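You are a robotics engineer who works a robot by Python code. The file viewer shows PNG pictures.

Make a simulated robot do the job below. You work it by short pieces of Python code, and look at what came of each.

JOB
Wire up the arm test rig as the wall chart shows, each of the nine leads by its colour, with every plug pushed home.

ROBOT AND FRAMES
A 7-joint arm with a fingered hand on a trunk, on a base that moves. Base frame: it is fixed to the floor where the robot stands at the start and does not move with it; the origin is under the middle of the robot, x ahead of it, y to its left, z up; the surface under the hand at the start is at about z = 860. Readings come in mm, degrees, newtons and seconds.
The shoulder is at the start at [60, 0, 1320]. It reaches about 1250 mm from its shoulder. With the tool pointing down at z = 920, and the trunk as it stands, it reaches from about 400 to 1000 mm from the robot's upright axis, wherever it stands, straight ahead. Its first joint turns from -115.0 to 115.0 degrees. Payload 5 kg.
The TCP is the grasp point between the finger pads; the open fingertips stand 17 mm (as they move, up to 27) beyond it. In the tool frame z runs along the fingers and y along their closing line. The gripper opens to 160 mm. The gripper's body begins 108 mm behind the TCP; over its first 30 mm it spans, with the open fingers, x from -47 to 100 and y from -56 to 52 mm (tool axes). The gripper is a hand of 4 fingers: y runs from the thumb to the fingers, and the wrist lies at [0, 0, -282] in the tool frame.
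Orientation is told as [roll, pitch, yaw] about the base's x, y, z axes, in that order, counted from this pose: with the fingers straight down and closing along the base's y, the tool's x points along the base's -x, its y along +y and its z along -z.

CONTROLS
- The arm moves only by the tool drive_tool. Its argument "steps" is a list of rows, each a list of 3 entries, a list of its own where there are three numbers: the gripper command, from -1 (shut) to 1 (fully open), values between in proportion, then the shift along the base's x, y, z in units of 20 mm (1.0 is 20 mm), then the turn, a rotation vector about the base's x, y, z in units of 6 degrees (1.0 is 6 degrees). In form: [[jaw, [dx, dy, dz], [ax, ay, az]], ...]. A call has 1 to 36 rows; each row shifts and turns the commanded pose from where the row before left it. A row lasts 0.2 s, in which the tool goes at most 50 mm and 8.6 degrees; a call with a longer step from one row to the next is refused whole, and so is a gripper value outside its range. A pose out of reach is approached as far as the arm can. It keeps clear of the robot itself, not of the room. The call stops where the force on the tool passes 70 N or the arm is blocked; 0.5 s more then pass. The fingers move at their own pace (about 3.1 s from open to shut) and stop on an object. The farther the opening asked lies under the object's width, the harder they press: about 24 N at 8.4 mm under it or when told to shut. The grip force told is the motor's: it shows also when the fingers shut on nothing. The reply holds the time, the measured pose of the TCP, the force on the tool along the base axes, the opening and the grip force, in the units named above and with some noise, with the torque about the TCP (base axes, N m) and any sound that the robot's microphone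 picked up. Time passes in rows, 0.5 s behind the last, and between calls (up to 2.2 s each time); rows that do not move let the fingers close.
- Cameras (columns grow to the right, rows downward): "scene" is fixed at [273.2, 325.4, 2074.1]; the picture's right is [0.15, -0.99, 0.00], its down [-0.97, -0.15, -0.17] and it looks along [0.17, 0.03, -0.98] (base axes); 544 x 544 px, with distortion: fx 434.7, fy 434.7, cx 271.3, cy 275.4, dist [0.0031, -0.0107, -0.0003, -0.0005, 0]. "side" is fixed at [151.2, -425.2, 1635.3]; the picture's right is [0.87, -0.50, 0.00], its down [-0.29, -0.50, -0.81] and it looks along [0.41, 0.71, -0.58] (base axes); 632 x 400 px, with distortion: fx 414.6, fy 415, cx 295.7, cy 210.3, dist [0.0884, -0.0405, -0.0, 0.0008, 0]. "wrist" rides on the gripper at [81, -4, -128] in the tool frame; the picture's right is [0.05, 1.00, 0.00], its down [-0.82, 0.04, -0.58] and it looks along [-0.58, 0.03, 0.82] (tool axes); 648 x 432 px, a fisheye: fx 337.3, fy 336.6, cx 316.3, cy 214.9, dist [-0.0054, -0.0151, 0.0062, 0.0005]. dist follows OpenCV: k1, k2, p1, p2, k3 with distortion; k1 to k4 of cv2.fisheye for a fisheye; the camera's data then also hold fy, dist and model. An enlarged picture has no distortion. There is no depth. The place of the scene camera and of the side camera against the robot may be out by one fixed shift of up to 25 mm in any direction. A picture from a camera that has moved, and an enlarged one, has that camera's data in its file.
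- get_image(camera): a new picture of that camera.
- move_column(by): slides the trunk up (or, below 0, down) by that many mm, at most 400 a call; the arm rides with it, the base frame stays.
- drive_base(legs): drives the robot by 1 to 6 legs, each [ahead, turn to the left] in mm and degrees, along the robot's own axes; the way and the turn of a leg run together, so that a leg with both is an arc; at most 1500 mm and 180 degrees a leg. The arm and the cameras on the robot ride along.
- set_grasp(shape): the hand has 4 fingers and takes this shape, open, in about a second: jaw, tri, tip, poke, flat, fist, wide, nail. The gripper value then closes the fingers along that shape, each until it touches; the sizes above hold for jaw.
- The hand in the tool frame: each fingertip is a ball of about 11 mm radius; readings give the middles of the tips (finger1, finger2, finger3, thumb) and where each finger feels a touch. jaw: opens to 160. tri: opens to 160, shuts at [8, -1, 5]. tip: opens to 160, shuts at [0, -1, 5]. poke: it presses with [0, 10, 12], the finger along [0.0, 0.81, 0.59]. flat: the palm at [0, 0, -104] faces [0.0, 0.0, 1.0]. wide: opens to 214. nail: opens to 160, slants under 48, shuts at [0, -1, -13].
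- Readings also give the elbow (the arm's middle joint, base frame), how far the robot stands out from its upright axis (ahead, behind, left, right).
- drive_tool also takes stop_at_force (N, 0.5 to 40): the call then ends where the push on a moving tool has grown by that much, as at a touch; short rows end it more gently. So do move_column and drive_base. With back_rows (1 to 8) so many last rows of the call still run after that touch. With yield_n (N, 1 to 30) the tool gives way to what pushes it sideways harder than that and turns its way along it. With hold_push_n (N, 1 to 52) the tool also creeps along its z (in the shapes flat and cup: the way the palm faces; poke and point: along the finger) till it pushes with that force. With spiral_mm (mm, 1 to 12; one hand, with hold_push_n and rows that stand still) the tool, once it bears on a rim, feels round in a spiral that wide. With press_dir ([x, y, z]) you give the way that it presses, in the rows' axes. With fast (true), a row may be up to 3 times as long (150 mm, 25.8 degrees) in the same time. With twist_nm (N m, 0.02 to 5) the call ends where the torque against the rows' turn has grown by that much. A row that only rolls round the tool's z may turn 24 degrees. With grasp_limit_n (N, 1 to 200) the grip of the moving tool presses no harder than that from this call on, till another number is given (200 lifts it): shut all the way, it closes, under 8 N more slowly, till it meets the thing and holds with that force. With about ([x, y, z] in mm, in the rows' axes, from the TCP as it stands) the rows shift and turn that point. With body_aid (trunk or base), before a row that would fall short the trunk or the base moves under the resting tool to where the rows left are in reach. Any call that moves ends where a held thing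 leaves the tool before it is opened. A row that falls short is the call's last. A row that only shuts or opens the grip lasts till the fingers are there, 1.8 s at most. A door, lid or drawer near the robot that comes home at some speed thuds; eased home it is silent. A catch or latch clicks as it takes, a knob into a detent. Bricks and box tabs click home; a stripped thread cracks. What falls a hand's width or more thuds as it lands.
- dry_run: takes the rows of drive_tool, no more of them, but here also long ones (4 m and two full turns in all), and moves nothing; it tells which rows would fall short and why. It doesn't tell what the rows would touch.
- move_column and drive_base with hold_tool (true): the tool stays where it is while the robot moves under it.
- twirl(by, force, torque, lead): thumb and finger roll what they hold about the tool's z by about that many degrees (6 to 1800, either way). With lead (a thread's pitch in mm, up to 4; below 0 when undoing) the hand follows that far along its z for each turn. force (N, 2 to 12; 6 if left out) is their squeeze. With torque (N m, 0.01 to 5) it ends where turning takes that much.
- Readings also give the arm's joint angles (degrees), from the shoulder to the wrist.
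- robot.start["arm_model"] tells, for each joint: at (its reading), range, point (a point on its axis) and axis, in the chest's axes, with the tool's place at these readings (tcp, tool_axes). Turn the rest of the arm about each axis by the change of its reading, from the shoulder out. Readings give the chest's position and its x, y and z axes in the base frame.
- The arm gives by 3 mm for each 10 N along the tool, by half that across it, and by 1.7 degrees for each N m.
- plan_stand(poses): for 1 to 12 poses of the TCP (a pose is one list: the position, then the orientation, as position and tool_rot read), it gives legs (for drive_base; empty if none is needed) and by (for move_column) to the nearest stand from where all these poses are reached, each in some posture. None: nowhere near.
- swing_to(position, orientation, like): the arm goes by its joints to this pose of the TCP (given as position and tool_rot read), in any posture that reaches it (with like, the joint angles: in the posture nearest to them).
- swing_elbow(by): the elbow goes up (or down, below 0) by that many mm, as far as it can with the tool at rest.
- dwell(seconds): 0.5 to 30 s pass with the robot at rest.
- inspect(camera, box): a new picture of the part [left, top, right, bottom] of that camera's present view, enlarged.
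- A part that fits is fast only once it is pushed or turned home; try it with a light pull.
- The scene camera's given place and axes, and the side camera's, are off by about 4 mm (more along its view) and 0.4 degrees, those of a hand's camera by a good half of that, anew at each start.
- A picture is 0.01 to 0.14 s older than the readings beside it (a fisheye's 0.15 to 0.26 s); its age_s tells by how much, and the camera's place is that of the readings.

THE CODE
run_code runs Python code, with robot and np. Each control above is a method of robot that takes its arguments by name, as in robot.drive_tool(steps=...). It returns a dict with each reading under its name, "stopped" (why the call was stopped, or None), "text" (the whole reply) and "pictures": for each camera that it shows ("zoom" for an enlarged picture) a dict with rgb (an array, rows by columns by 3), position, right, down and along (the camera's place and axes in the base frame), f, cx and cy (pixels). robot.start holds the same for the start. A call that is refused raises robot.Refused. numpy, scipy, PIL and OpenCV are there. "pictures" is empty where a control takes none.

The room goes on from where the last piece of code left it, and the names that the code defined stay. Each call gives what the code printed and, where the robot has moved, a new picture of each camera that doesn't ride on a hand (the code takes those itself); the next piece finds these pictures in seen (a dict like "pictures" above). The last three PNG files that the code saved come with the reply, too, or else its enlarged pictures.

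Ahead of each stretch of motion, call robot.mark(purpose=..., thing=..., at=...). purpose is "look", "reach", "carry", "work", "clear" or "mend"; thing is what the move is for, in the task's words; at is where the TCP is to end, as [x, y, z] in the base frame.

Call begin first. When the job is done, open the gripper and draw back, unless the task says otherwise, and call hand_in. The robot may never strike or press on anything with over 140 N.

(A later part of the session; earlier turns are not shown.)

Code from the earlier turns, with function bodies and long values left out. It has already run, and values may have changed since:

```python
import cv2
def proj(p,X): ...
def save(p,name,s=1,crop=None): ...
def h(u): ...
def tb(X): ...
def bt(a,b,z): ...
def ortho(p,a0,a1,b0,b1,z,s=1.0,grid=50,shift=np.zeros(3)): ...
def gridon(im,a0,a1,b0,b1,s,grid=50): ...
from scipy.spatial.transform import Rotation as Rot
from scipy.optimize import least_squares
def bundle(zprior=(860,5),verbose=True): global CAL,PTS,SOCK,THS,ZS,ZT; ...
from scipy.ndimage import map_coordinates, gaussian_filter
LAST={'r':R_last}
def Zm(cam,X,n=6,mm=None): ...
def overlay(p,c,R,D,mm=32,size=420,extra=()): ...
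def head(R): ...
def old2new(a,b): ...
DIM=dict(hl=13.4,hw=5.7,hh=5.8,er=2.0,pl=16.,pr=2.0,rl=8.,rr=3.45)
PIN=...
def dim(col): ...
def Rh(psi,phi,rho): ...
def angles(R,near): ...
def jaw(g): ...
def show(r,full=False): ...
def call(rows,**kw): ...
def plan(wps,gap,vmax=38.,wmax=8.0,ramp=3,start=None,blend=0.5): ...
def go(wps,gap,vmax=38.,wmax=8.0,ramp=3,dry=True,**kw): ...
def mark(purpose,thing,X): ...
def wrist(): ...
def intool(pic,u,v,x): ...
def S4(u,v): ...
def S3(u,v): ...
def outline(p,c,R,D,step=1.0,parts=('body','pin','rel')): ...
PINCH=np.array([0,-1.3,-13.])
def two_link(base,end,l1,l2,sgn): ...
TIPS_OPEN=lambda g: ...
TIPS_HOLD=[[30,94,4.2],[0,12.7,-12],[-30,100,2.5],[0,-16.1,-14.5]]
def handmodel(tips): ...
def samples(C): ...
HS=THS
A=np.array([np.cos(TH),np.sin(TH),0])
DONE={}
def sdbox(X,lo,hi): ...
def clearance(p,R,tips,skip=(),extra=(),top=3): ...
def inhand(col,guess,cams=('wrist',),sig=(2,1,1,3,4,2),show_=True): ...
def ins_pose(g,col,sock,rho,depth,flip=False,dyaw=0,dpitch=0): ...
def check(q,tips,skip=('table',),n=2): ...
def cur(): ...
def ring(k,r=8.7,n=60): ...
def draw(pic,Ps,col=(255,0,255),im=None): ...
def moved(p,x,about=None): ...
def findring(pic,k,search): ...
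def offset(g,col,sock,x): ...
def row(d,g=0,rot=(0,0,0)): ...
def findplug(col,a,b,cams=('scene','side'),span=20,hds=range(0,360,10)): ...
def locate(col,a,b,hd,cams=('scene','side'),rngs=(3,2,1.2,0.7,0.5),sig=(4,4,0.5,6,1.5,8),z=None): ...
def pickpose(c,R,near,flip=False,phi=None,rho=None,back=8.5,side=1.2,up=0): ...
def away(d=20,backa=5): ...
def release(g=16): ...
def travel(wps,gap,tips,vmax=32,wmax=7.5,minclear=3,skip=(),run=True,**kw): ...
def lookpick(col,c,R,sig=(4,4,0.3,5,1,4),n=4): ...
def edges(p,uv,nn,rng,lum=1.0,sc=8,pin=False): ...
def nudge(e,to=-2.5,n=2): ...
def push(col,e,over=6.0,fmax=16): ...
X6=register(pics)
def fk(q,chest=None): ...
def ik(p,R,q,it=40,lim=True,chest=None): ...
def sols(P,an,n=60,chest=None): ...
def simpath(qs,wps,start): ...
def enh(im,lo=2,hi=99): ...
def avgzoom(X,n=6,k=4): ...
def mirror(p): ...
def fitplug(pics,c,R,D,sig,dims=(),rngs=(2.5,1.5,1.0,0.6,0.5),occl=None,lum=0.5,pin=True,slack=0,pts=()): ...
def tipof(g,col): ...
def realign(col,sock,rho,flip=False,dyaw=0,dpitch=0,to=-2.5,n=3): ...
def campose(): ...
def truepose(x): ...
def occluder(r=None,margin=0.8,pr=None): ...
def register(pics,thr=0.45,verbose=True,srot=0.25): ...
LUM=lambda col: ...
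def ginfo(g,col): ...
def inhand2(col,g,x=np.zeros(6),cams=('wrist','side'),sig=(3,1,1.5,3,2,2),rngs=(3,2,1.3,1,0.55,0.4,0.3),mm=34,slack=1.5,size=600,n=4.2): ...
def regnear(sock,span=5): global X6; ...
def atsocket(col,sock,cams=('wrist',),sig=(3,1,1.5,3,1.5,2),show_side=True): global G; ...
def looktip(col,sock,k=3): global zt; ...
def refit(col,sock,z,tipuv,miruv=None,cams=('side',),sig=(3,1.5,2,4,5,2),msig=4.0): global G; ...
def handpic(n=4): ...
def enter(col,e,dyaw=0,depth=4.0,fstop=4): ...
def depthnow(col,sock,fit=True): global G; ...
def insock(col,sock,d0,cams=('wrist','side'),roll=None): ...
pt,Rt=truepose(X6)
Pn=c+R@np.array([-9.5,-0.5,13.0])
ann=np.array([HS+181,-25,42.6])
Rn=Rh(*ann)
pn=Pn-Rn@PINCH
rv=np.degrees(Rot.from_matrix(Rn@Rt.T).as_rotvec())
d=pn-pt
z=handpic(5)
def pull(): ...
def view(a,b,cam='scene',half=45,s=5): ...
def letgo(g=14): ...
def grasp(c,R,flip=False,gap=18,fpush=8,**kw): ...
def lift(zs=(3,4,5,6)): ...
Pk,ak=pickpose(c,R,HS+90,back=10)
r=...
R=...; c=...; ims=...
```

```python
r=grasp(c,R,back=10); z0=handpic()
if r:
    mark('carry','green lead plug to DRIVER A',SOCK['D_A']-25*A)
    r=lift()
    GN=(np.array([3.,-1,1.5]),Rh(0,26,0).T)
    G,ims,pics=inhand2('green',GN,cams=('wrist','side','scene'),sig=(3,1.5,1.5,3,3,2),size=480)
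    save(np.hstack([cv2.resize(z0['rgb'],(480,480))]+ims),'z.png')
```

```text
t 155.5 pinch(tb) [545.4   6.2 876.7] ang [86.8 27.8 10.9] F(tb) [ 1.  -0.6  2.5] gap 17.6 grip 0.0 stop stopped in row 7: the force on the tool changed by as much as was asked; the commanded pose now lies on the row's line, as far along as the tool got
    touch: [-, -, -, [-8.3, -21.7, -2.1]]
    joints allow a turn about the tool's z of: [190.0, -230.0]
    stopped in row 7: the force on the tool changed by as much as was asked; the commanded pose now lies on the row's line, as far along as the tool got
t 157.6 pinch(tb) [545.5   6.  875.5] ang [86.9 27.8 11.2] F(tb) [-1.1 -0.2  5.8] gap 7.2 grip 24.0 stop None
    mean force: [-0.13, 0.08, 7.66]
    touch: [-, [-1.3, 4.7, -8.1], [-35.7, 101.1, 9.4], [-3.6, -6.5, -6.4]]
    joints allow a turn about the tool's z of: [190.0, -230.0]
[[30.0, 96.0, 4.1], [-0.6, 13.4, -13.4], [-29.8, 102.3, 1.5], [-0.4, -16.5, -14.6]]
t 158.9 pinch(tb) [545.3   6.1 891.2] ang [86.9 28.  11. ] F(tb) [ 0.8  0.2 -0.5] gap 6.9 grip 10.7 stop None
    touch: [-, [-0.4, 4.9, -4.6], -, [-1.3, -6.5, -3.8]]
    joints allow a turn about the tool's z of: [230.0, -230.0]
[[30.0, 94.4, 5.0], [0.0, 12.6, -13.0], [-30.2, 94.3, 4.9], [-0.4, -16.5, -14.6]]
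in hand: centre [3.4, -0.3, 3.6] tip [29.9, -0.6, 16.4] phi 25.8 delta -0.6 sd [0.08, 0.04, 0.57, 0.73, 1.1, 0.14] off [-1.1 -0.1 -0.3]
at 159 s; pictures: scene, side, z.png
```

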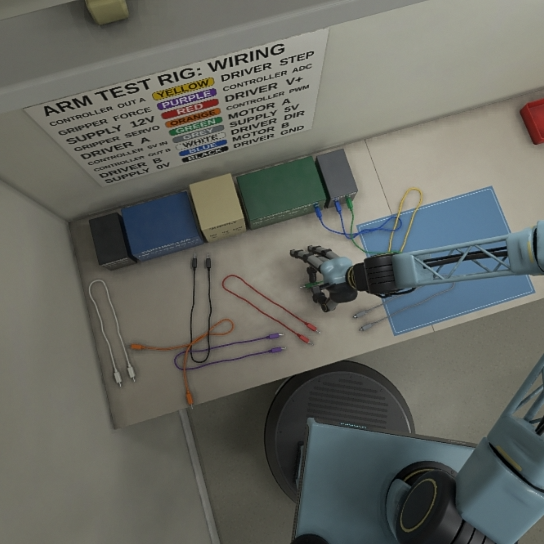

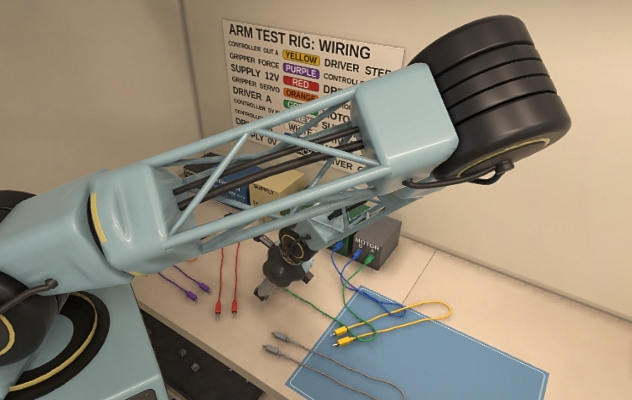

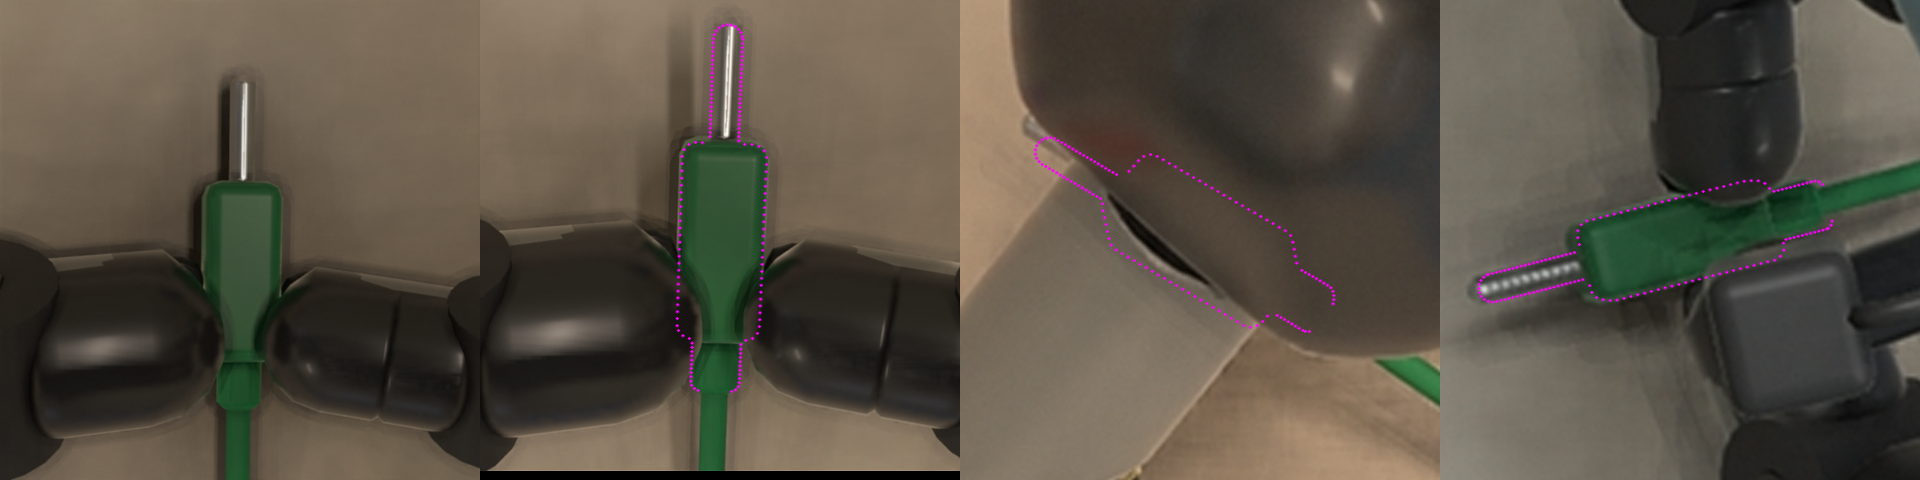

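```python
def _hue(rgb):
    l=np.log(np.array(rgb,float)+12); l-=l.mean(); return l/np.linalg.norm(l)
HUE={'green':_hue((35,105,48)),'blue':_hue((40,65,140)),'red':_hue((170,40,35)),'yellow':_hue((215,175,30)),'orange':_hue((200,90,20)),'purple':_hue((95,45,135))}
CUR={'col':'green'}
def dim(col):
    CUR['col']=col; D=dict(DIM); D['pl'],D['pr']=PIN[col]; return D
def edges(p,uv,nn,rng,lum=1.0,sc=8,pin=False):
    key='flp' if pin else 'fl'; col=CUR['col']
    if key not in p:
        im=p['rgb']
        if pin:
            k=int(2.6*sc)|1; im=cv2.morphologyEx(im,cv2.MORPH_OPEN,cv2.getStructuringElement(cv2.MORPH_ELLIPSE,(k,k)))
        p[key]=gaussian_filter(np.log(np.minimum(im.astype(float),235)+12),(0.8,0.8,0))
    s_=np.arange(-rng,rng+0.01,0.25); tg=np.stack([-nn[:,1],nn[:,0]],-1); prof=0
    for o in (-3,-1.5,0,1.5,3):
        q=uv[:,None]+s_[None,:,None]*nn[:,None]+o*tg[:,None]*(1 if sc>4 else 0.5)
        prof=prof+np.stack([map_coordinates(p[key][...,ch],[q[...,1],q[...,0]],order=1,mode='nearest') for ch in range(3)],-1)/5
    g=np.gradient(prof,axis=1)*4; gm=g.mean(-1)
    full=np.sqrt((lum*gm)**2+4*((g-gm[...,None])**2).sum(-1))
    if pin: g=full
    elif col in HUE:
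        t=prof@HUE[col]; dt=-(g@HUE[col]); g=np.maximum(dt,0)*2/(1+(np.maximum(t,0)/0.6)**2)
    elif col=='black': g=np.maximum(gm,0)
    elif col=='white': g=np.maximum(-gm,0)+0.3*full
    else: g=full
    i=(g*np.exp(-0.5*(s_/(rng*1.0))**2)).argmax(1); gs=g[np.arange(len(i)),i]
    H,W=p['rgb'].shape[:2]
    ok=(i>0)&(i<len(s_)-1)&(uv[:,0]>2)&(uv[:,1]>2)&(uv[:,0]<W-3)&(uv[:,1]<H-3)
    return s_[i],np.where(ok,np.minimum(gs/0.04,1),0)
G,ims,pics=inhand2('green',GN,cams=('wrist','scene'),sig=(3,1.5,2.5,3,2,2),size=700)
save(np.hstack(ims),'z.png')
```

```text
in hand: centre [3.3, -0.3, 3.6] tip [29.8, -0.6, 16.8] phi 26.5 delta -0.6 sd [0.09, 0.04, 0.66, 0.78, 1.13, 0.15] off [-1.1  0.  -0.1]
at 159 s; pictures: z.png
```

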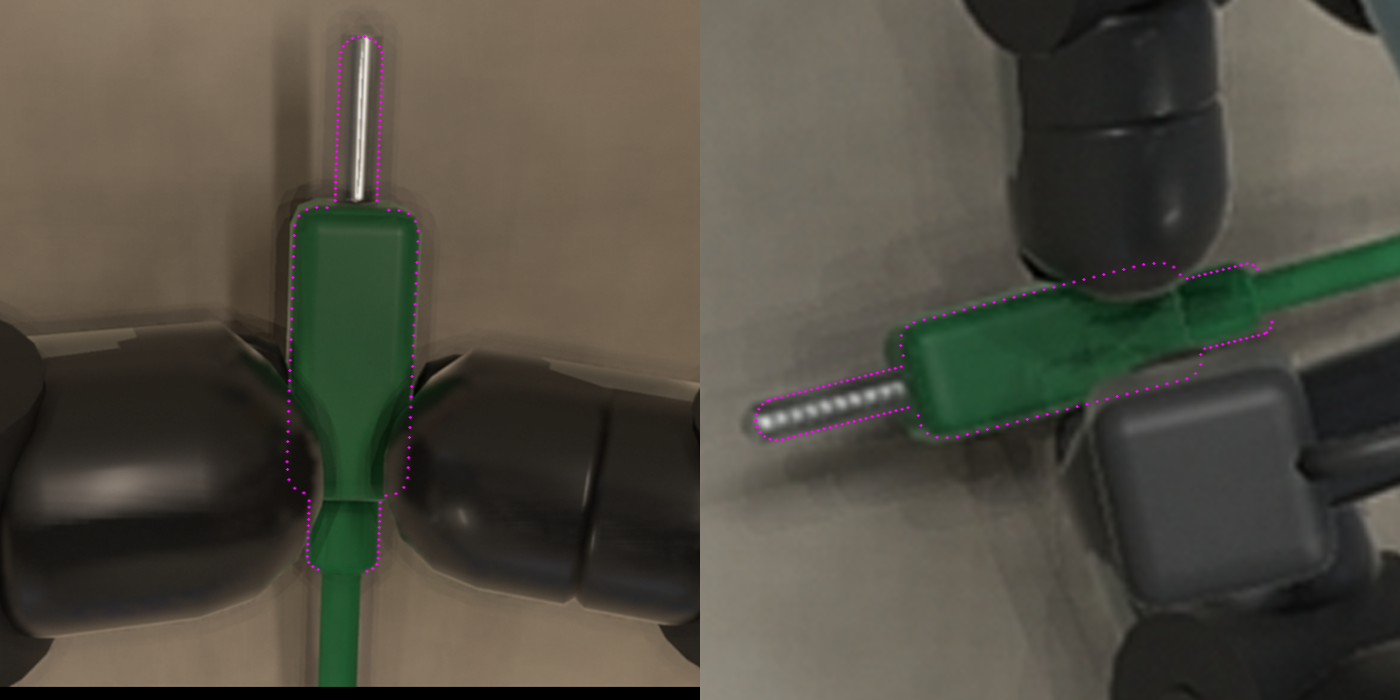

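```python
p,R=campose(); za=avgzoom(p+R@(G[0]+4*G[1][:,0]),4.6,4)
D=dim('green'); f,_=outline(za,p+R@G[0],R@G[1],D)
im=cv2.resize(enh(za['rgb']),None,fx=2,fy=2,interpolation=cv2.INTER_CUBIC); im2=im.copy()
for q_ in proj(za,p+R@G[0]+f(D)@(R@G[1]).T)*2+.5: cv2.circle(im2,(int(q_[0]*16),int(q_[1]*16)),16,(255,0,255),-1,cv2.LINE_AA,4)
save(np.hstack([im[:,400:900],im2[:,400:900]]),'z.png')
```

```text
at 159 s; pictures: z.png
```

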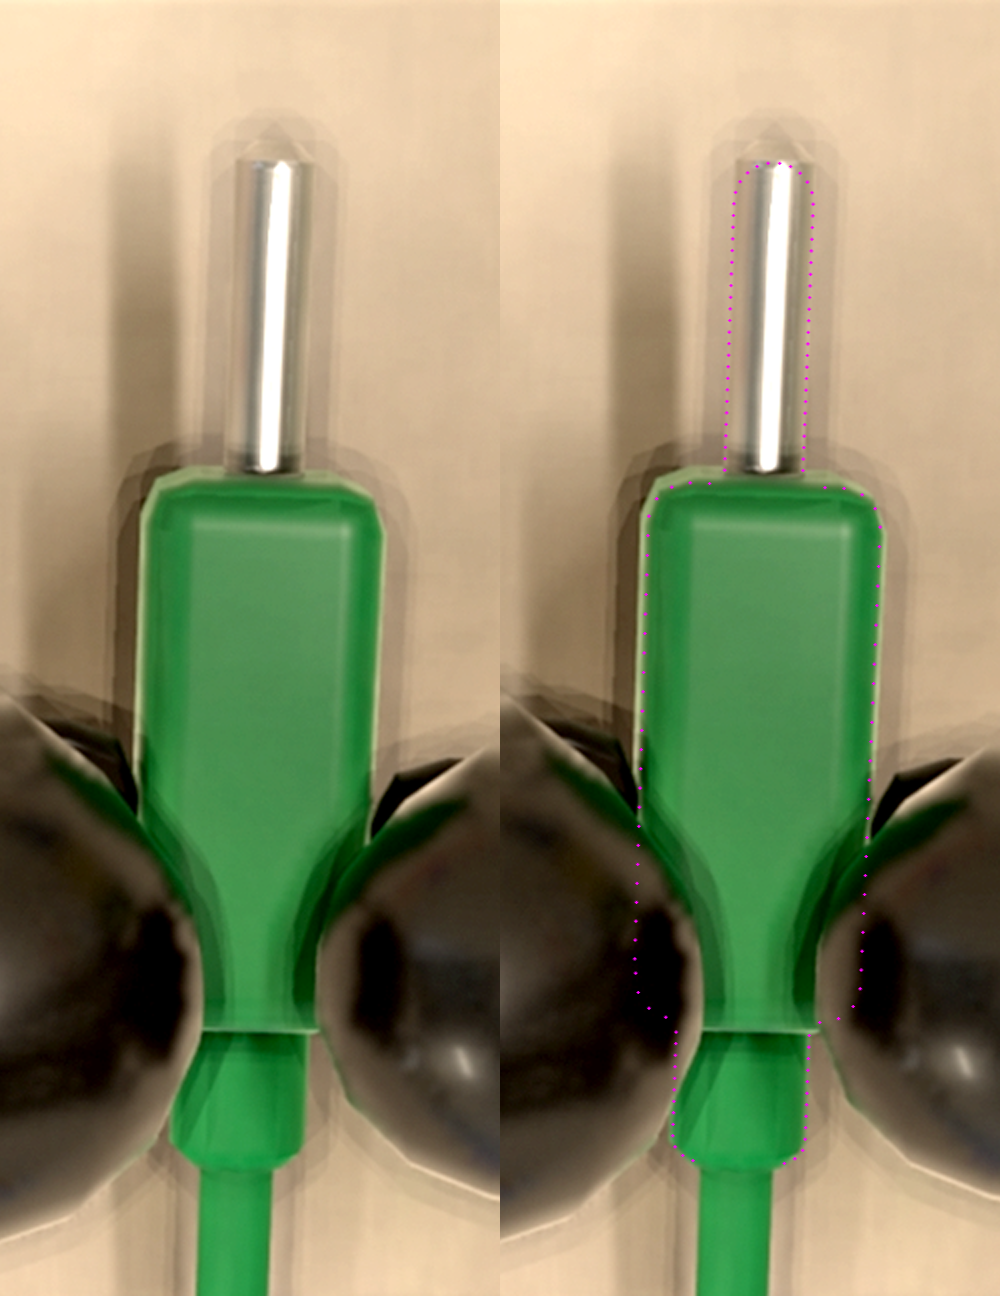

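```python
DIM.update(hl=14.,hw=6.,hh=6.,er=2.0,rl=8.,rr=3.55)
_outline0=outline
def outline(p,c,R,D,step=1.0,parts=('body','pin','rel'),tipless=True):
    f0,nn=_outline0(p,c,R,D,step,parts); P=f0(D); part=f0.part.astype('U6')
    keep=~((part=='pin')&(P[:,0]>D['hl']+D['pl']-D['pr']-0.3)) if tipless else np.ones(len(P),bool)
    v=R.T@(p['position']-c); ex=np.zeros((0,3)); en=np.zeros((0,2))
    if p.get('cam')=='wrist' and v[0]>-D['hl']+5 and v[2]>3*abs(v[1]):
        ys=np.linspace(-2.2,2.2,9); ex=np.stack([0*ys,ys,0*ys],-1)
        d=proj(p,c+R@[-20,0,4])-proj(p,c+R@[-14,0,4]); en=np.tile(d/np.linalg.norm(d),(9,1))
    f=lambda D_: np.vstack([f0(D_)[keep],ex+[-D_['hl'],0,D_['hh']-D_['er']]])
    f.part=np.concatenate([part[keep],['rear']*len(ex)])
    return f,np.vstack([nn[keep],en])
def edges(p,uv,nn,rng,lum=1.0,sc=8,pin=False,plain=False):
    key='flp' if pin else 'fl'; col=CUR['col']
    if key not in p:
        im=p['rgb']
        if pin:
            k=int(2.6*sc)|1; im=cv2.morphologyEx(im,cv2.MORPH_OPEN,cv2.getStructuringElement(cv2.MORPH_ELLIPSE,(k,k)))
        p[key]=gaussian_filter(np.log(np.minimum(im.astype(float),235)+12),(0.6,0.6,0))
    hue=(col in HUE) and not pin and not plain and sc>4
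    R_=rng+(0.9*sc if hue else 0)
    s_=np.arange(-R_,R_+0.01,0.25); tg=np.stack([-nn[:,1],nn[:,0]],-1); prof=0
    for o in (-3,-1.5,0,1.5,3):
        q=uv[:,None]+s_[None,:,None]*nn[:,None]+o*tg[:,None]*(1 if sc>4 else 0.5)
        prof=prof+np.stack([map_coordinates(p[key][...,ch],[q[...,1],q[...,0]],order=1,mode='nearest') for ch in range(3)],-1)/5
    H,W=p['rgb'].shape[:2]; ins=(uv[:,0]>2)&(uv[:,1]>2)&(uv[:,0]<W-3)&(uv[:,1]<H-3)
    g=np.gradient(prof,axis=1)*4; gm=g.mean(-1)
    full=np.sqrt((lum*gm)**2+4*((g-gm[...,None])**2).sum(-1))
    if hue:
        t=prof@HUE[col]; to=np.median(t[:,-10:],1); ti=t[:,:len(s_)//2].max(1); thr=to+np.clip(0.2*(ti-to),0.06,0.14)
        ab=t>thr[:,None]; i=len(s_)-1-ab[:,::-1].argmax(1); ok=ab.any(1)&(ti-to>0.2)&(np.abs(s_[i])<=rng+1)
        return s_[i]-0.6,np.where(ok&ins,1.0,0)
    if pin or plain: g=full
    elif col in HUE: g=np.maximum(-(g@HUE[col]),0)*2/(1+(np.maximum(prof@HUE[col],0)/0.6)**2)
    elif col=='black': g=np.maximum(gm,0)
    elif col=='white': g=np.maximum(-gm,0)+0.3*full
    else: g=full
    i=(g*np.exp(-0.5*(s_/(rng*1.0))**2)).argmax(1); gs=g[np.arange(len(i)),i]
    return s_[i],np.where((i>0)&(i<len(s_)-1)&ins,np.minimum(gs/0.04,1),0)
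def fitplug(pics,c,R,D,sig,dims=(),rngs=(2.5,1.5,1.0,0.6,0.5),occl=None,lum=0.5,pin=True,slack=0,pts=()):
    c0=np.array(c,float); R0_=R.copy(); nd=len(dims); x=np.zeros(9+nd); sig=np.array(list(sig)+[1.0]*nd+[max(slack,1e-3)]*3,float)
    def un(x):
        D_=dict(D)
        for k,v in zip(dims,x[6:]): D_[k]=D[k]+v
        return c0+R0_@x[:3],R0_@Rot.from_rotvec(np.radians(x[3:6])).as_matrix(),D_
    off=lambda p,x: 0 if p.get('cam')=='wrist' else x[-3:]
    def pres(x):
        c,R,D_=un(x)
        return np.concatenate([(proj(p,c+R@np.array(P))-uv)/sg for p,P,uv,sg in pts]) if len(pts) else np.zeros(0)
    if len(pts): x=least_squares(lambda x:np.concatenate([pres(x),x/sig]),x).x
    for rg in rngs:
        c,R,D_=un(x); data=[]
        for p in pics:
            sc=p['f']/np.linalg.norm(c-p['position']); cc=c+off(p,x)
            f,nn=outline(p,cc,R,D_,parts=('body','rel','pin') if (pin and rg<=1.0) else ('body','rel')); uv=proj(p,cc+f(D_)@R.T)
            d,w=edges(p,uv,nn,max(rg*sc,1.5),lum,sc); m=f.part=='pin'
            if m.any():
                d[m],w[m]=edges(p,uv[m],nn[m],max(rg*sc,1.5),1.0,sc,True); w[m]*=0.7
            m=f.part=='rear'
            if m.any(): d[m],w[m]=edges(p,uv[m],nn[m],max(rg*sc,1.5),1.0,sc,plain=True); w[m]*=1.3
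            if occl is not None: w=w*np.where(m&(np.abs(f(D_)[:,1])<1.2),1,occl(p,c+f(D_)@R.T))
            data.append((p,f,nn,uv+d[:,None]*nn,w,max(0.6,0.1*sc)))
        def res(x):
            c,R,D_=un(x)
            return np.concatenate([(((proj(p,c+off(p,x)+f(D_)@R.T)-t)*nn).sum(1)*w/sg) for p,f,nn,t,w,sg in data])
        for it in range(3):
            r0=res(x); wts=1/np.sqrt(1+(r0/((1.5+4*rg)/(1+it*0.7)))**2)
            s=least_squares(lambda x:np.concatenate([res(x)*wts*0.5,pres(x),x/sig]),x,max_nfev=5); x=s.x
    sd=np.sqrt(np.diag(np.linalg.inv(s.jac.T@s.jac)))[:6]; fitplug.off=x[-3:]
    return (*un(x),sd)
D=dim('green')
def manual(z,feats,g,sig=(5,3,5,1,1,3)):
    p,R=campose(); c0=p+R@g[0]; R0_=R@g[1]
    def un(x): return c0+R0_@x[:3],R0_@Rot.from_rotvec(np.radians(x[3:])).as_matrix()
    s=least_squares(lambda x:np.concatenate([(proj(z,un(x)[0]+un(x)[1]@np.array(P))-uv)/0.7 for P,uv in feats]+[x/np.array(sig)]),np.zeros(6))
    c,Rp=un(s.x); return (R.T@(c-p),R.T@Rp),s.fun
gm,fun=manual(za,[((28.9,0,2),(h(675),h(160))),((-14,0,4),(h(648),h(1030)))],G); print('manual',ginfo(gm,'green'))
for n in (4.2,4.6):
    G2,ims,pics=inhand2('green',GN,cams=('wrist',),sig=(3,1.5,2.5,3,1.5,2),size=700,n=n)
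G2,ims,pics=inhand2('green',GN,cams=('wrist','scene'),sig=(3,1.5,2.5,3,1.5,2),size=600)
save(np.hstack([enh(i) for i in ims]),'z.png')
```

```text
manual centre [4.3, -0.3, 2.3] tip [31.2, -0.7, 15.6] phi 26.4 delta -0.8
in hand: centre [2.9, -0.3, 4.2] tip [30.3, -0.7, 16.4] phi 23.9 delta -0.7 sd [0.09, 0.04, 0.56, 0.66, 1.0, 0.12] off [0. 0. 0.]
in hand: centre [3.0, -0.4, 4.0] tip [30.4, -0.8, 16.2] phi 23.9 delta -0.8 sd [0.1, 0.04, 0.61, 0.68, 1.03, 0.13] off [0. 0. 0.]
in hand: centre [2.9, -0.3, 4.1] tip [30.3, -0.7, 16.3] phi 24.0 delta -0.7 sd [0.09, 0.04, 0.59, 0.66, 1.01, 0.12] off [-1.2 -0.8 -0.1]
at 159 s; pictures: z.png
```

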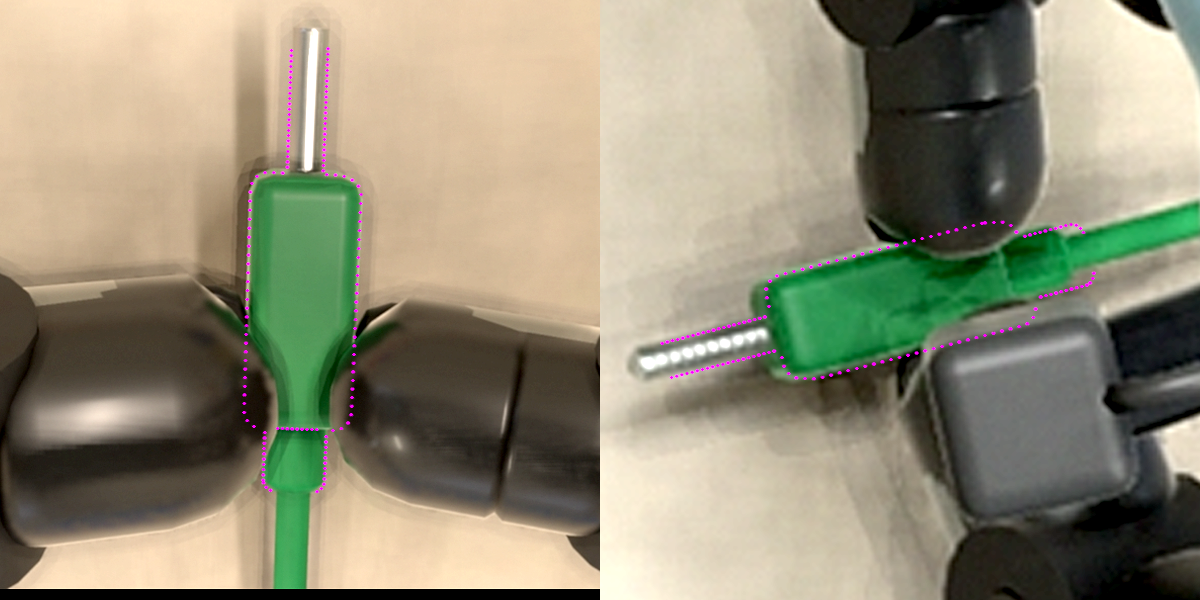

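```python
G=((G2[0]+gm[0])/2,Rot.from_matrix([G2[1],gm[1]]).mean().as_matrix())
P1,an1,R1,p1=ins_pose(G,'green','D_A',37,-7)
Ph,ah,R2,p2=ins_pose(G,'green','D_A',37,16); print(clearance(p2,R2,TIPS_HOLD))
r=travel([(bt(600,-5,930),(HS+45,26,24)),(bt(665,-18,925),(HS+6,25,36)),(P1,an1)],0,TIPS_HOLD,vmax=25,wmax=7.5)
if r: e=atsocket('green','D_A',sig=(3,1,1.5,3,1.0,2))
```

```text
[(8.0, 'driver', 'f1d'), (14.2, 'motor', 'f1d'), (16.4, 'D_B', 'f2d')]
rows 16 clear [(12.9, 'driver', 'f1d', 15), (17.8, 'table', 'f3d', 0)]
t 162.6 pinch(tb) [703.5 -21.6 908.6] ang [-0.8 25.6 37. ] F(tb) [-0.4 -0.1 -0.8] gap 2.0 grip 10.4 stop None
    touch: [-, [-2.0, 5.1, -2.0], -, [-1.7, -6.8, -2.2]]
    joints allow a turn about the tool's z of: [70.0, -180.0]
   rows 16 err [ 0.4 -1.3 -1.8] [ 0.2 -0.2  0. ] q [11.2, 93.6, 65.9, 113.8, 45.0, -101.2, -14.7]
true-minus-cam(tb) [-0.48, 1.93, -2.62] [-0.17, 0.03, -0.03] sd [0.08, 0.04, 0.25] D_STEP:0.76/0.3 D_VP:0.86/0.8 D_GND:0.87/0.2 D_A:0.81/0.2
in hand: centre [3.4, -0.2, 5.8] tip [30.6, -0.5, 18.6] phi 25.1 delta -0.6 sd [0.1, 0.05, 0.59, 0.68, 0.83, 0.16] off [0. 0. 0.]
tip-socket (a,b,z) [-6.08, 0.66, -4.56] yaw -0.2 pitch -0.1
at 163 s; pictures: scene, side, z.png
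```

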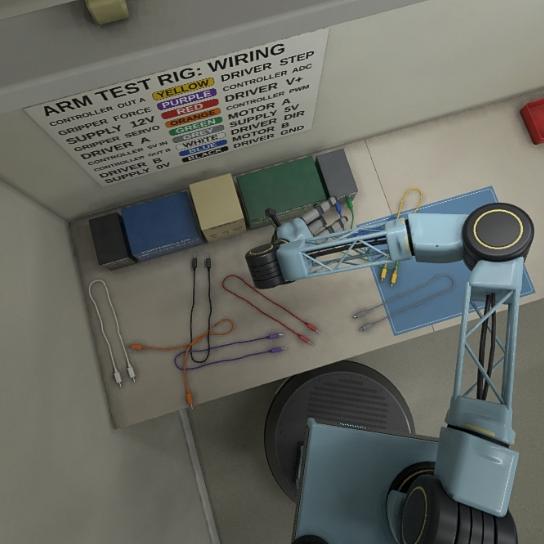

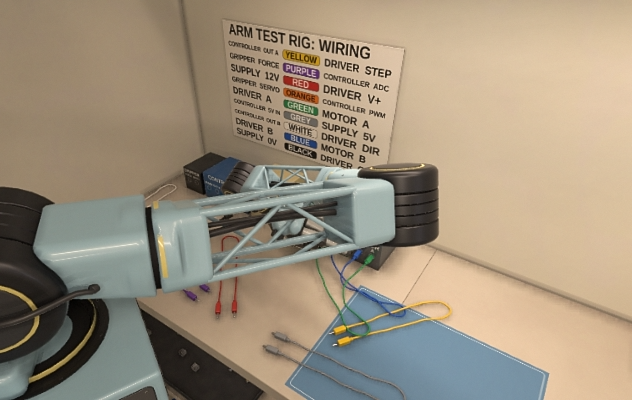

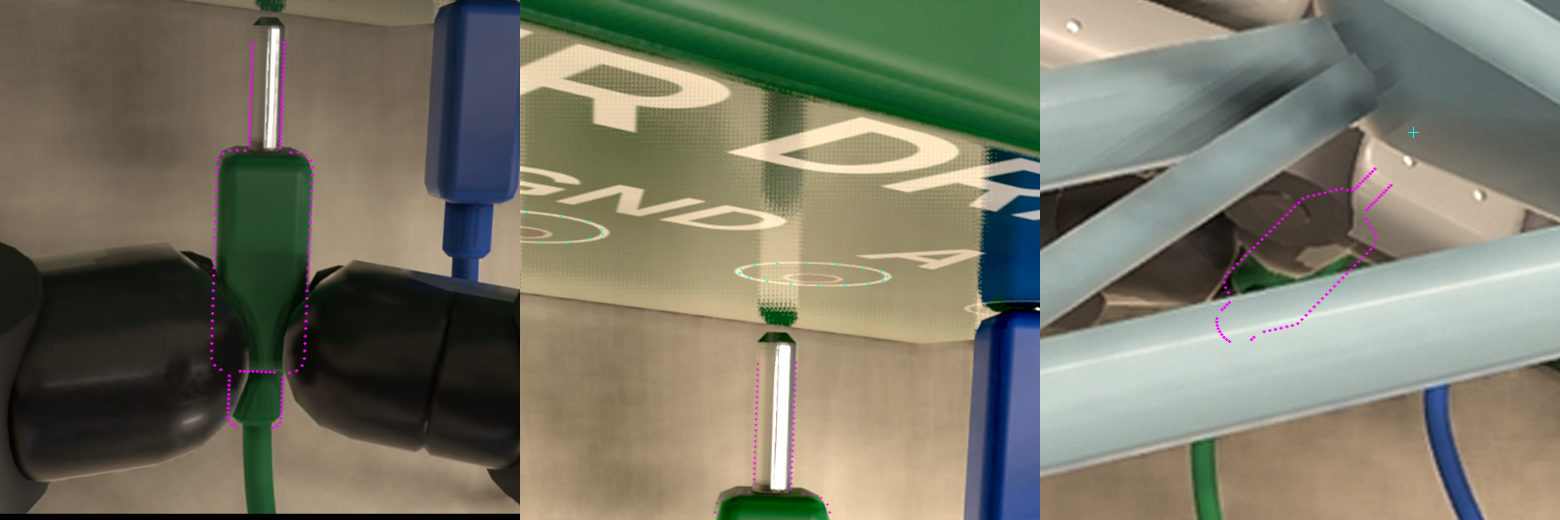

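```python
_outline1=outline
def outline(p,c,R,D,step=1.0,parts=('body','pin','rel'),tipless=True):
    f0,nn=_outline1(p,c,R,D,step,parts,tipless); v=R.T@(p['position']-c)
    if not ('pin' in parts and p.get('cam')=='wrist' and v[0]>-5 and v[2]>3*abs(v[1])): return f0,nn
    ys=np.linspace(-0.6,0.6,9); d=proj(p,c+R@[35,0,2])-proj(p,c+R@[28,0,2])
    f=lambda D_: np.vstack([f0(D_),np.stack([0*ys+D_['hl']+D_['pl']-CH.get(CUR['col'],1.1),ys,0*ys+D_['pr']],-1)])
    f.part=np.concatenate([f0.part,['rear']*9]); return f,np.vstack([nn,np.tile(d/np.linalg.norm(d),(9,1))])
CH={}
for n in (4.2,4.6):
    G2,ims,pics=inhand2('green',G,X6,cams=('wrist',),sig=(3,1,2.5,3,1.0,2),size=800,n=n,rngs=(2,1.3,1,1,0.7,0.55,0.4)); offset(G2,'green','D_A',X6)
save(enh(ims[0]),'z.png',1.3)
```

```text
in hand: centre [4.2, -0.3, 4.9] tip [31.5, -0.6, 17.2] phi 24.4 delta -0.6 sd [0.04, 0.06, 0.3, 0.91, 0.88, 0.17] off [0. 0. 0.]
tip-socket (a,b,z) [-5.77, 1.68, -3.31] yaw 0.2 pitch 0.6
in hand: centre [4.2, -0.3, 4.9] tip [31.4, -0.6, 17.4] phi 24.5 delta -0.6 sd [0.04, 0.06, 0.29, 0.91, 0.86, 0.17] off [0. 0. 0.]
tip-socket (a,b,z) [-5.77, 1.61, -3.46] yaw 0.2 pitch 0.4
at 163 s; pictures: z.png
```

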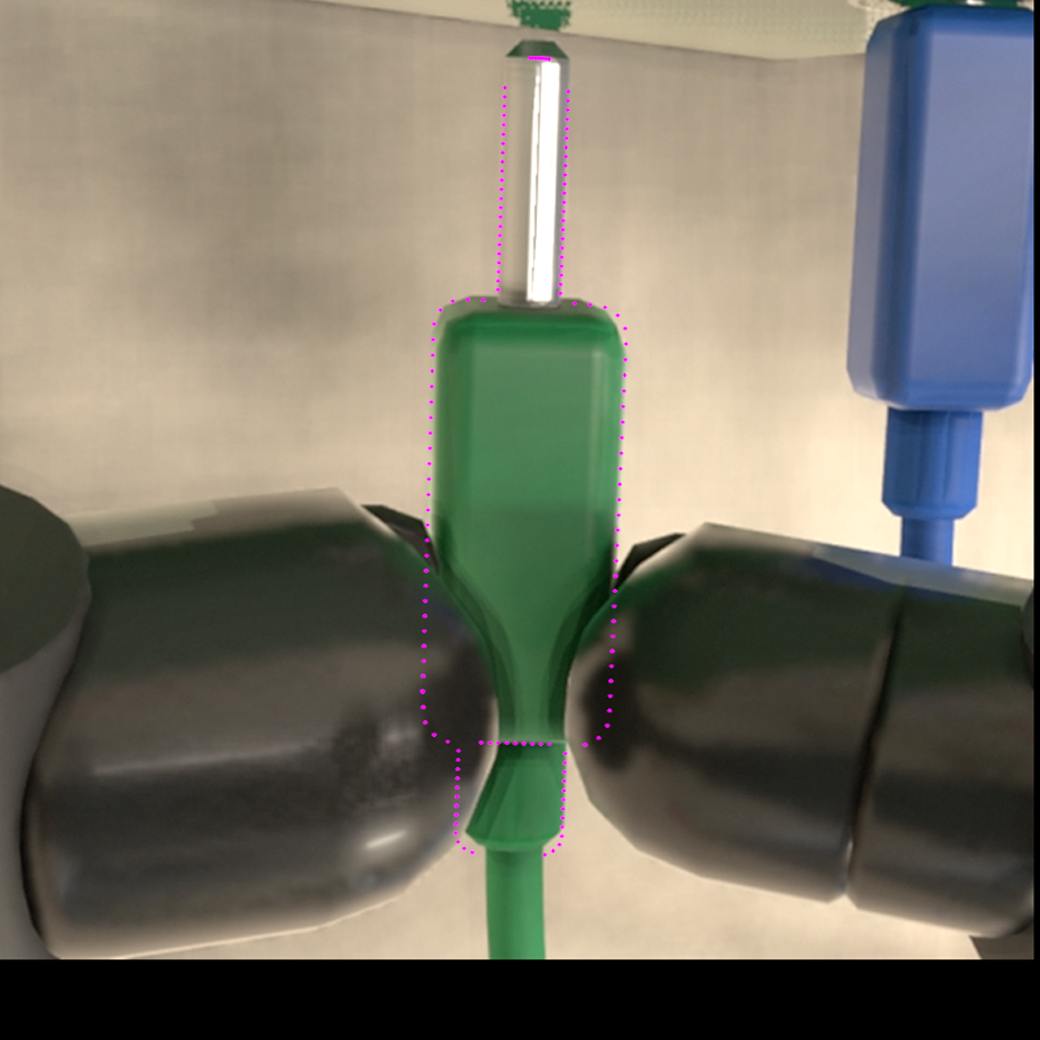

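```python
G=G2; e=np.array([-5.8,1.4,-3.7])
def push(col,e,over=6.0,fmax=19,d1=3.5):
    pl=PIN[col][0]; rows=[]
    d0=np.array([max(-1.5-e[0],0),-e[1],-e[2]]); k=2 if np.linalg.norm(d0)>3 else 1; rows+=[row(d0/k)]*k
    rest=d1-(e[0]+d0[0]); k=int(np.ceil(rest/2.2)); rows+=[row((rest/k,0,0))]*k
    r=call(rows,stop_at_force=4); show(r)
    if r['stopped'] or tb(r['contact_force'])[0]<-3.0: print('   resistance at the mouth'); return False
    rem=pl-d1+over; k=int(np.ceil(rem/3))
    r=call([row((rem/k,0,0))]*k,stop_at_force=fmax); show(r)
    return 'snap' in r['text']
mark('work','green lead plug into DRIVER A',p2)
ok=push('green',e); print(ok)
z=handpic()
if ok: DONE['D_A']='green'; pull()
save(enh(z['rgb']),'z.png')
```

```text
t 164.1 pinch(tb) [708.1 -20.4 912.2] ang [-0.6 25.5 37. ] F(tb) [-0.1  0.5  0.4] gap 2.2 grip 17.3 stop stopped in row 5: the force on the tool changed by as much as was asked; the commanded pose now lies on the row's line, as far along as the tool got
    touch: [-, [-1.7, 6.0, -2.5], -, [-1.3, -6.6, -2.3]]
    joints allow a turn about the tool's z of: [80.0, -180.0]
    stopped in row 5: the force on the tool changed by as much as was asked; the commanded pose now lies on the row's line, as far along as the tool got
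   resistance at the mouth
False
at 164 s; pictures: scene, side, z.png
```

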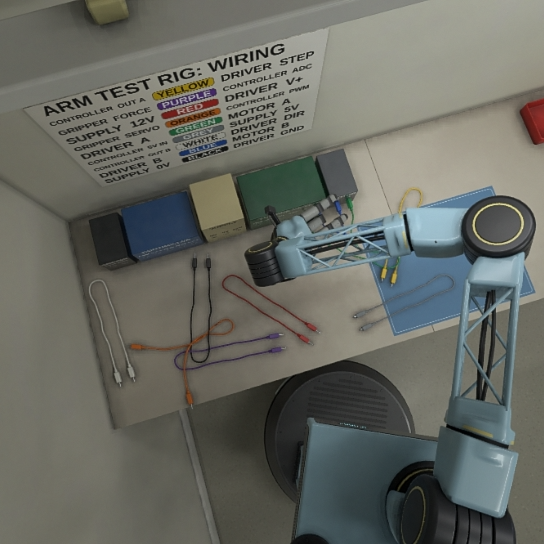

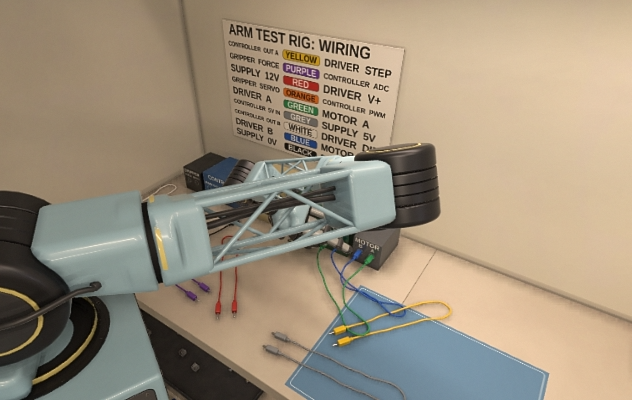

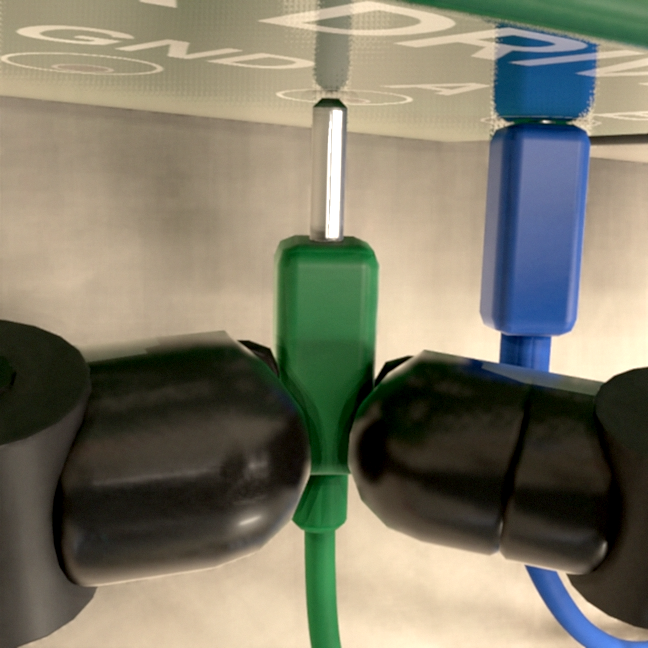

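```python
def measure(col,sock,sig=(2,1,1.5,3,1.0,2),pic=True):
    global G
    ks,pics=regnear(sock,4)
    G,ims,_=inhand2(col,G,X6,cams=('wrist',),sig=sig,size=560,rngs=(2.5,1.5,1,1,0.7,0.55,0.4))
    e=offset(G,col,sock,X6)
    if pic:
        pt,Rt=truepose(X6); z=moved(pics[ks.index(sock)],X6,campose()[0]); D=dim(col)
        f,_=outline(z,pt+Rt@G[0],Rt@G[1],D); im=draw(z,pt+Rt@G[0]+f(D)@(Rt@G[1]).T,im=enh(z['rgb'])); im=draw(z,np.vstack([ring(k,7.6,16) for k in ks]),(0,255,255),im)
        save(np.hstack([enh(ims[0]),cv2.resize(im,(560,560))]),'z.png')
    return e
e=measure('green','D_A')
r=nudge(e,to=-1.5,n=1); e=measure('green','D_A')
```

```text
true-minus-cam(tb) [-0.08, 2.31, -2.01] [-0.09, 0.02, -0.03] sd [0.14, 0.05, 0.34] D_STEP:0.68/0.3 D_VP:0.79/0.8 D_GND:0.77/0.4
in hand: centre [3.2, -0.4, 4.9] tip [30.5, -1.0, 17.4] phi 24.6 delta -1.1 sd [0.04, 0.04, 0.3, 0.64, 0.84, 0.15] off [0. 0. 0.]
tip-socket (a,b,z) [-0.29, 1.62, -0.63] yaw 0.7 pitch 0.3
t 164.7 pinch(tb) [707.6 -22.8 914.7] ang [-0.6 25.5 37. ] F(tb) [-0.2  0.2  0. ] gap 2.2 grip 10.6 stop None
    touch: [-, [-0.8, 5.3, -2.7], -, [-0.9, -7.4, -1.3]]
    joints allow a turn about the tool's z of: [80.0, -180.0]
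true-minus-cam(tb) [1.7, 2.14, -2.32] [-0.09, 0.02, -0.06] sd [0.15, 0.05, 0.34] D_STEP:0.66/0.3 D_VP:0.78/0.7 D_GND:0.77/0.4
in hand: centre [3.2, -0.4, 5.0] tip [30.5, -1.0, 17.5] phi 24.6 delta -1.1 sd [0.04, 0.04, 0.29, 0.64, 0.85, 0.15] off [0. 0. 0.]
tip-socket (a,b,z) [-0.77, -0.48, 0.14] yaw 0.7 pitch 0.1
at 165 s; pictures: scene, side, z.png
```

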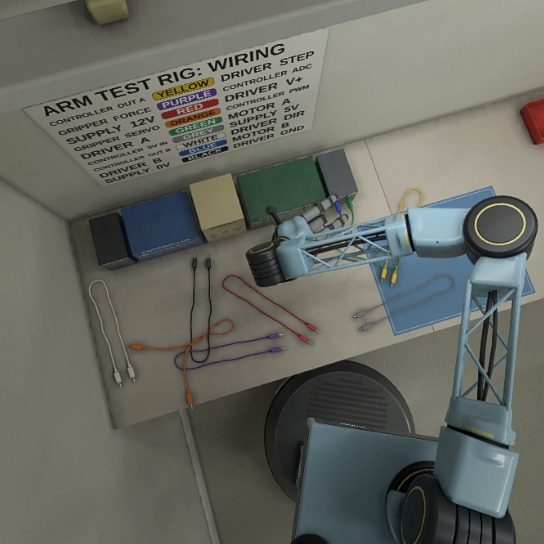

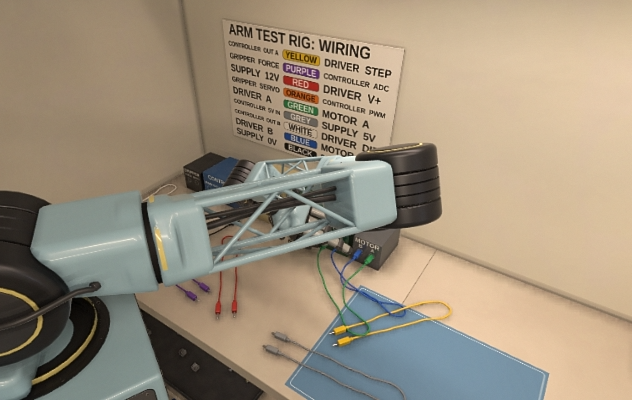

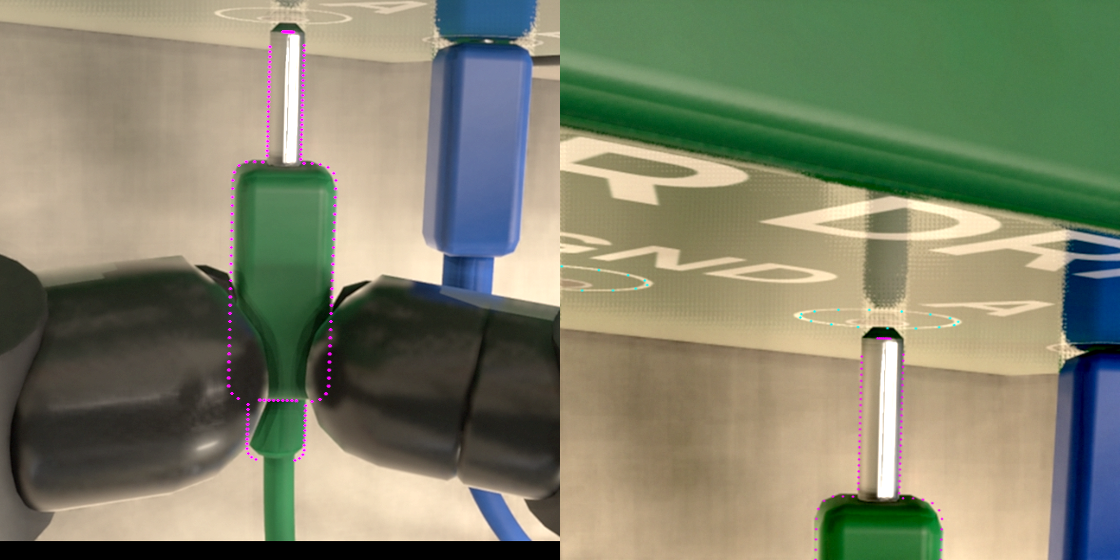

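```python
ok=push('green',e*[1,0.5,0.5]); print(ok)
z=handpic()
if ok: DONE['D_A']='green'; pull()
zs=Zm('scene',bt(540,330,860),3.0)
save(np.hstack([enh(z['rgb']),cv2.resize(gridon(ortho(zs,310,760,130,580,ZT+3,2),310,760,130,580,2),(900,900))[:648*0+900][126:774]]),'z.png')
```

```text
t 166.1 pinch(tb) [709.8 -23.6 914.7] ang [-0.7 25.6 37. ] F(tb) [0.5 0.6 0.1] gap 2.2 grip 15.4 stop stopped in row 3: the force on the tool changed by as much as was asked; the commanded pose now lies on the row's line, as far along as the tool got
    touch: [-, [-0.6, 5.1, -1.8], -, [-1.0, -6.7, -2.2]]
    joints allow a turn about the tool's z of: [80.0, -180.0]
    stopped in row 3: the force on the tool changed by as much as was asked; the commanded pose now lies on the row's line, as far along as the tool got
   resistance at the mouth
False
at 166 s; pictures: scene, side, z.png
```

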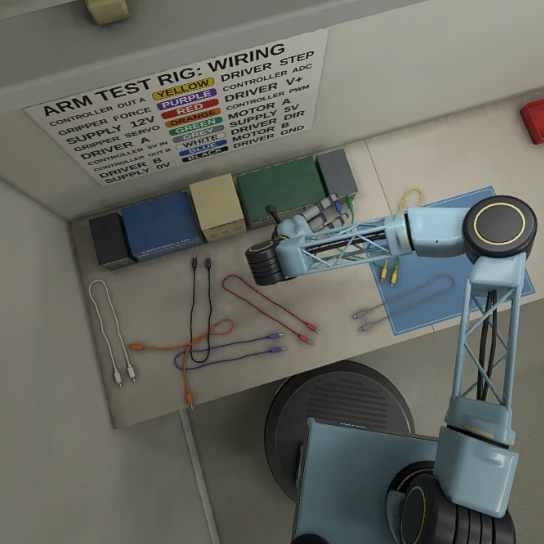

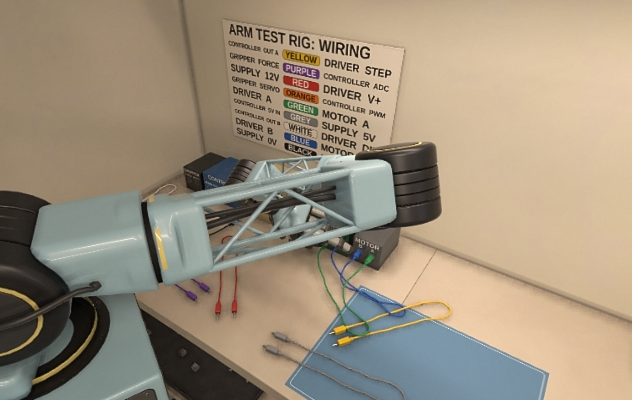

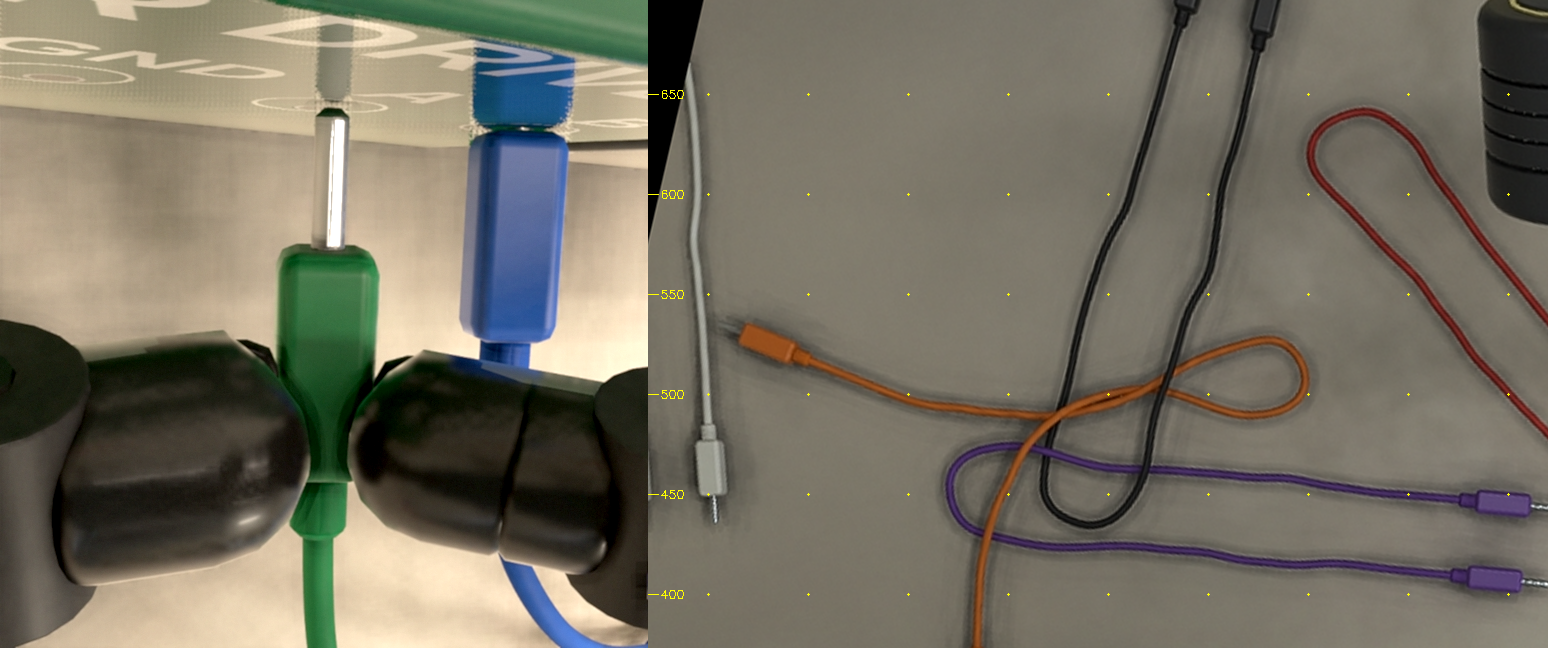

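```python
e=measure('green','D_A',pic=False)
for i in range(2):
    r=robot.dwell(seconds=0.5); LAST['r']=r; show(r); e=measure('green','D_A',pic=(i==1))
```

```text
true-minus-cam(tb) [-0.25, 2.4, -0.56] [-0.09, 0.01, 0.1] sd [0.15, 0.06, 0.35] D_STEP:0.63/0.3 D_VP:0.75/0.7 D_GND:0.74/0.4
in hand: centre [2.1, -0.3, 5.0] tip [29.4, -0.6, 17.5] phi 24.7 delta -0.6 sd [0.04, 0.05, 0.28, 0.86, 0.83, 0.14] off [0. 0. 0.]
tip-socket (a,b,z) [-0.3, -1.38, 0.72] yaw 0.2 pitch 0.4
t 166.6 pinch(tb) [709.8 -23.6 914.7] ang [-0.9 25.7 37. ] F(tb) [ 0.4 -0.6  0.9] gap 1.9 grip 10.8 stop None
    mean force: [0.05, -0.3, -0.04]
    touch: [-, [-2.0, 5.0, -1.4], -, [-0.9, -7.2, -1.2]]
true-minus-cam(tb) [-0.13, 2.27, -0.69] [-0.09, 0.01, 0.09] sd [0.15, 0.06, 0.35] D_STEP:0.62/0.3 D_VP:0.75/0.7 D_GND:0.74/0.4
in hand: centre [2.2, -0.3, 5.0] tip [29.4, -0.6, 17.6] phi 25.0 delta -0.5 sd [0.04, 0.05, 0.28, 0.85, 0.82, 0.14] off [0. 0. 0.]
tip-socket (a,b,z) [-0.22, -1.55, 0.6] yaw -0.0 pitch 0.2
t 167.1 pinch(tb) [709.7 -23.7 914.7] ang [-0.9 25.7 37. ] F(tb) [ 0.8 -0.8  0.8] gap 1.3 grip 10.5 stop None
    mean force: [0.08, -0.56, 0.0]
    touch: [-, [-1.7, 5.3, -1.4], -, [-1.4, -6.8, -0.8]]
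true-minus-cam(tb) [-0.11, 2.43, -0.65] [-0.09, 0.01, 0.11] sd [0.15, 0.06, 0.35] D_STEP:0.62/0.3 D_VP:0.75/0.7 D_GND:0.74/0.4
in hand: centre [2.1, -0.6, 5.3] tip [29.3, -1.2, 18.1] phi 25.2 delta -1.2 sd [0.04, 0.05, 0.28, 0.83, 0.83, 0.14] off [0. 0. 0.]
tip-socket (a,b,z) [-0.13, -1.28, -0.15] yaw 0.4 pitch -0.3
at 167 s; pictures: scene, side, z.png
```

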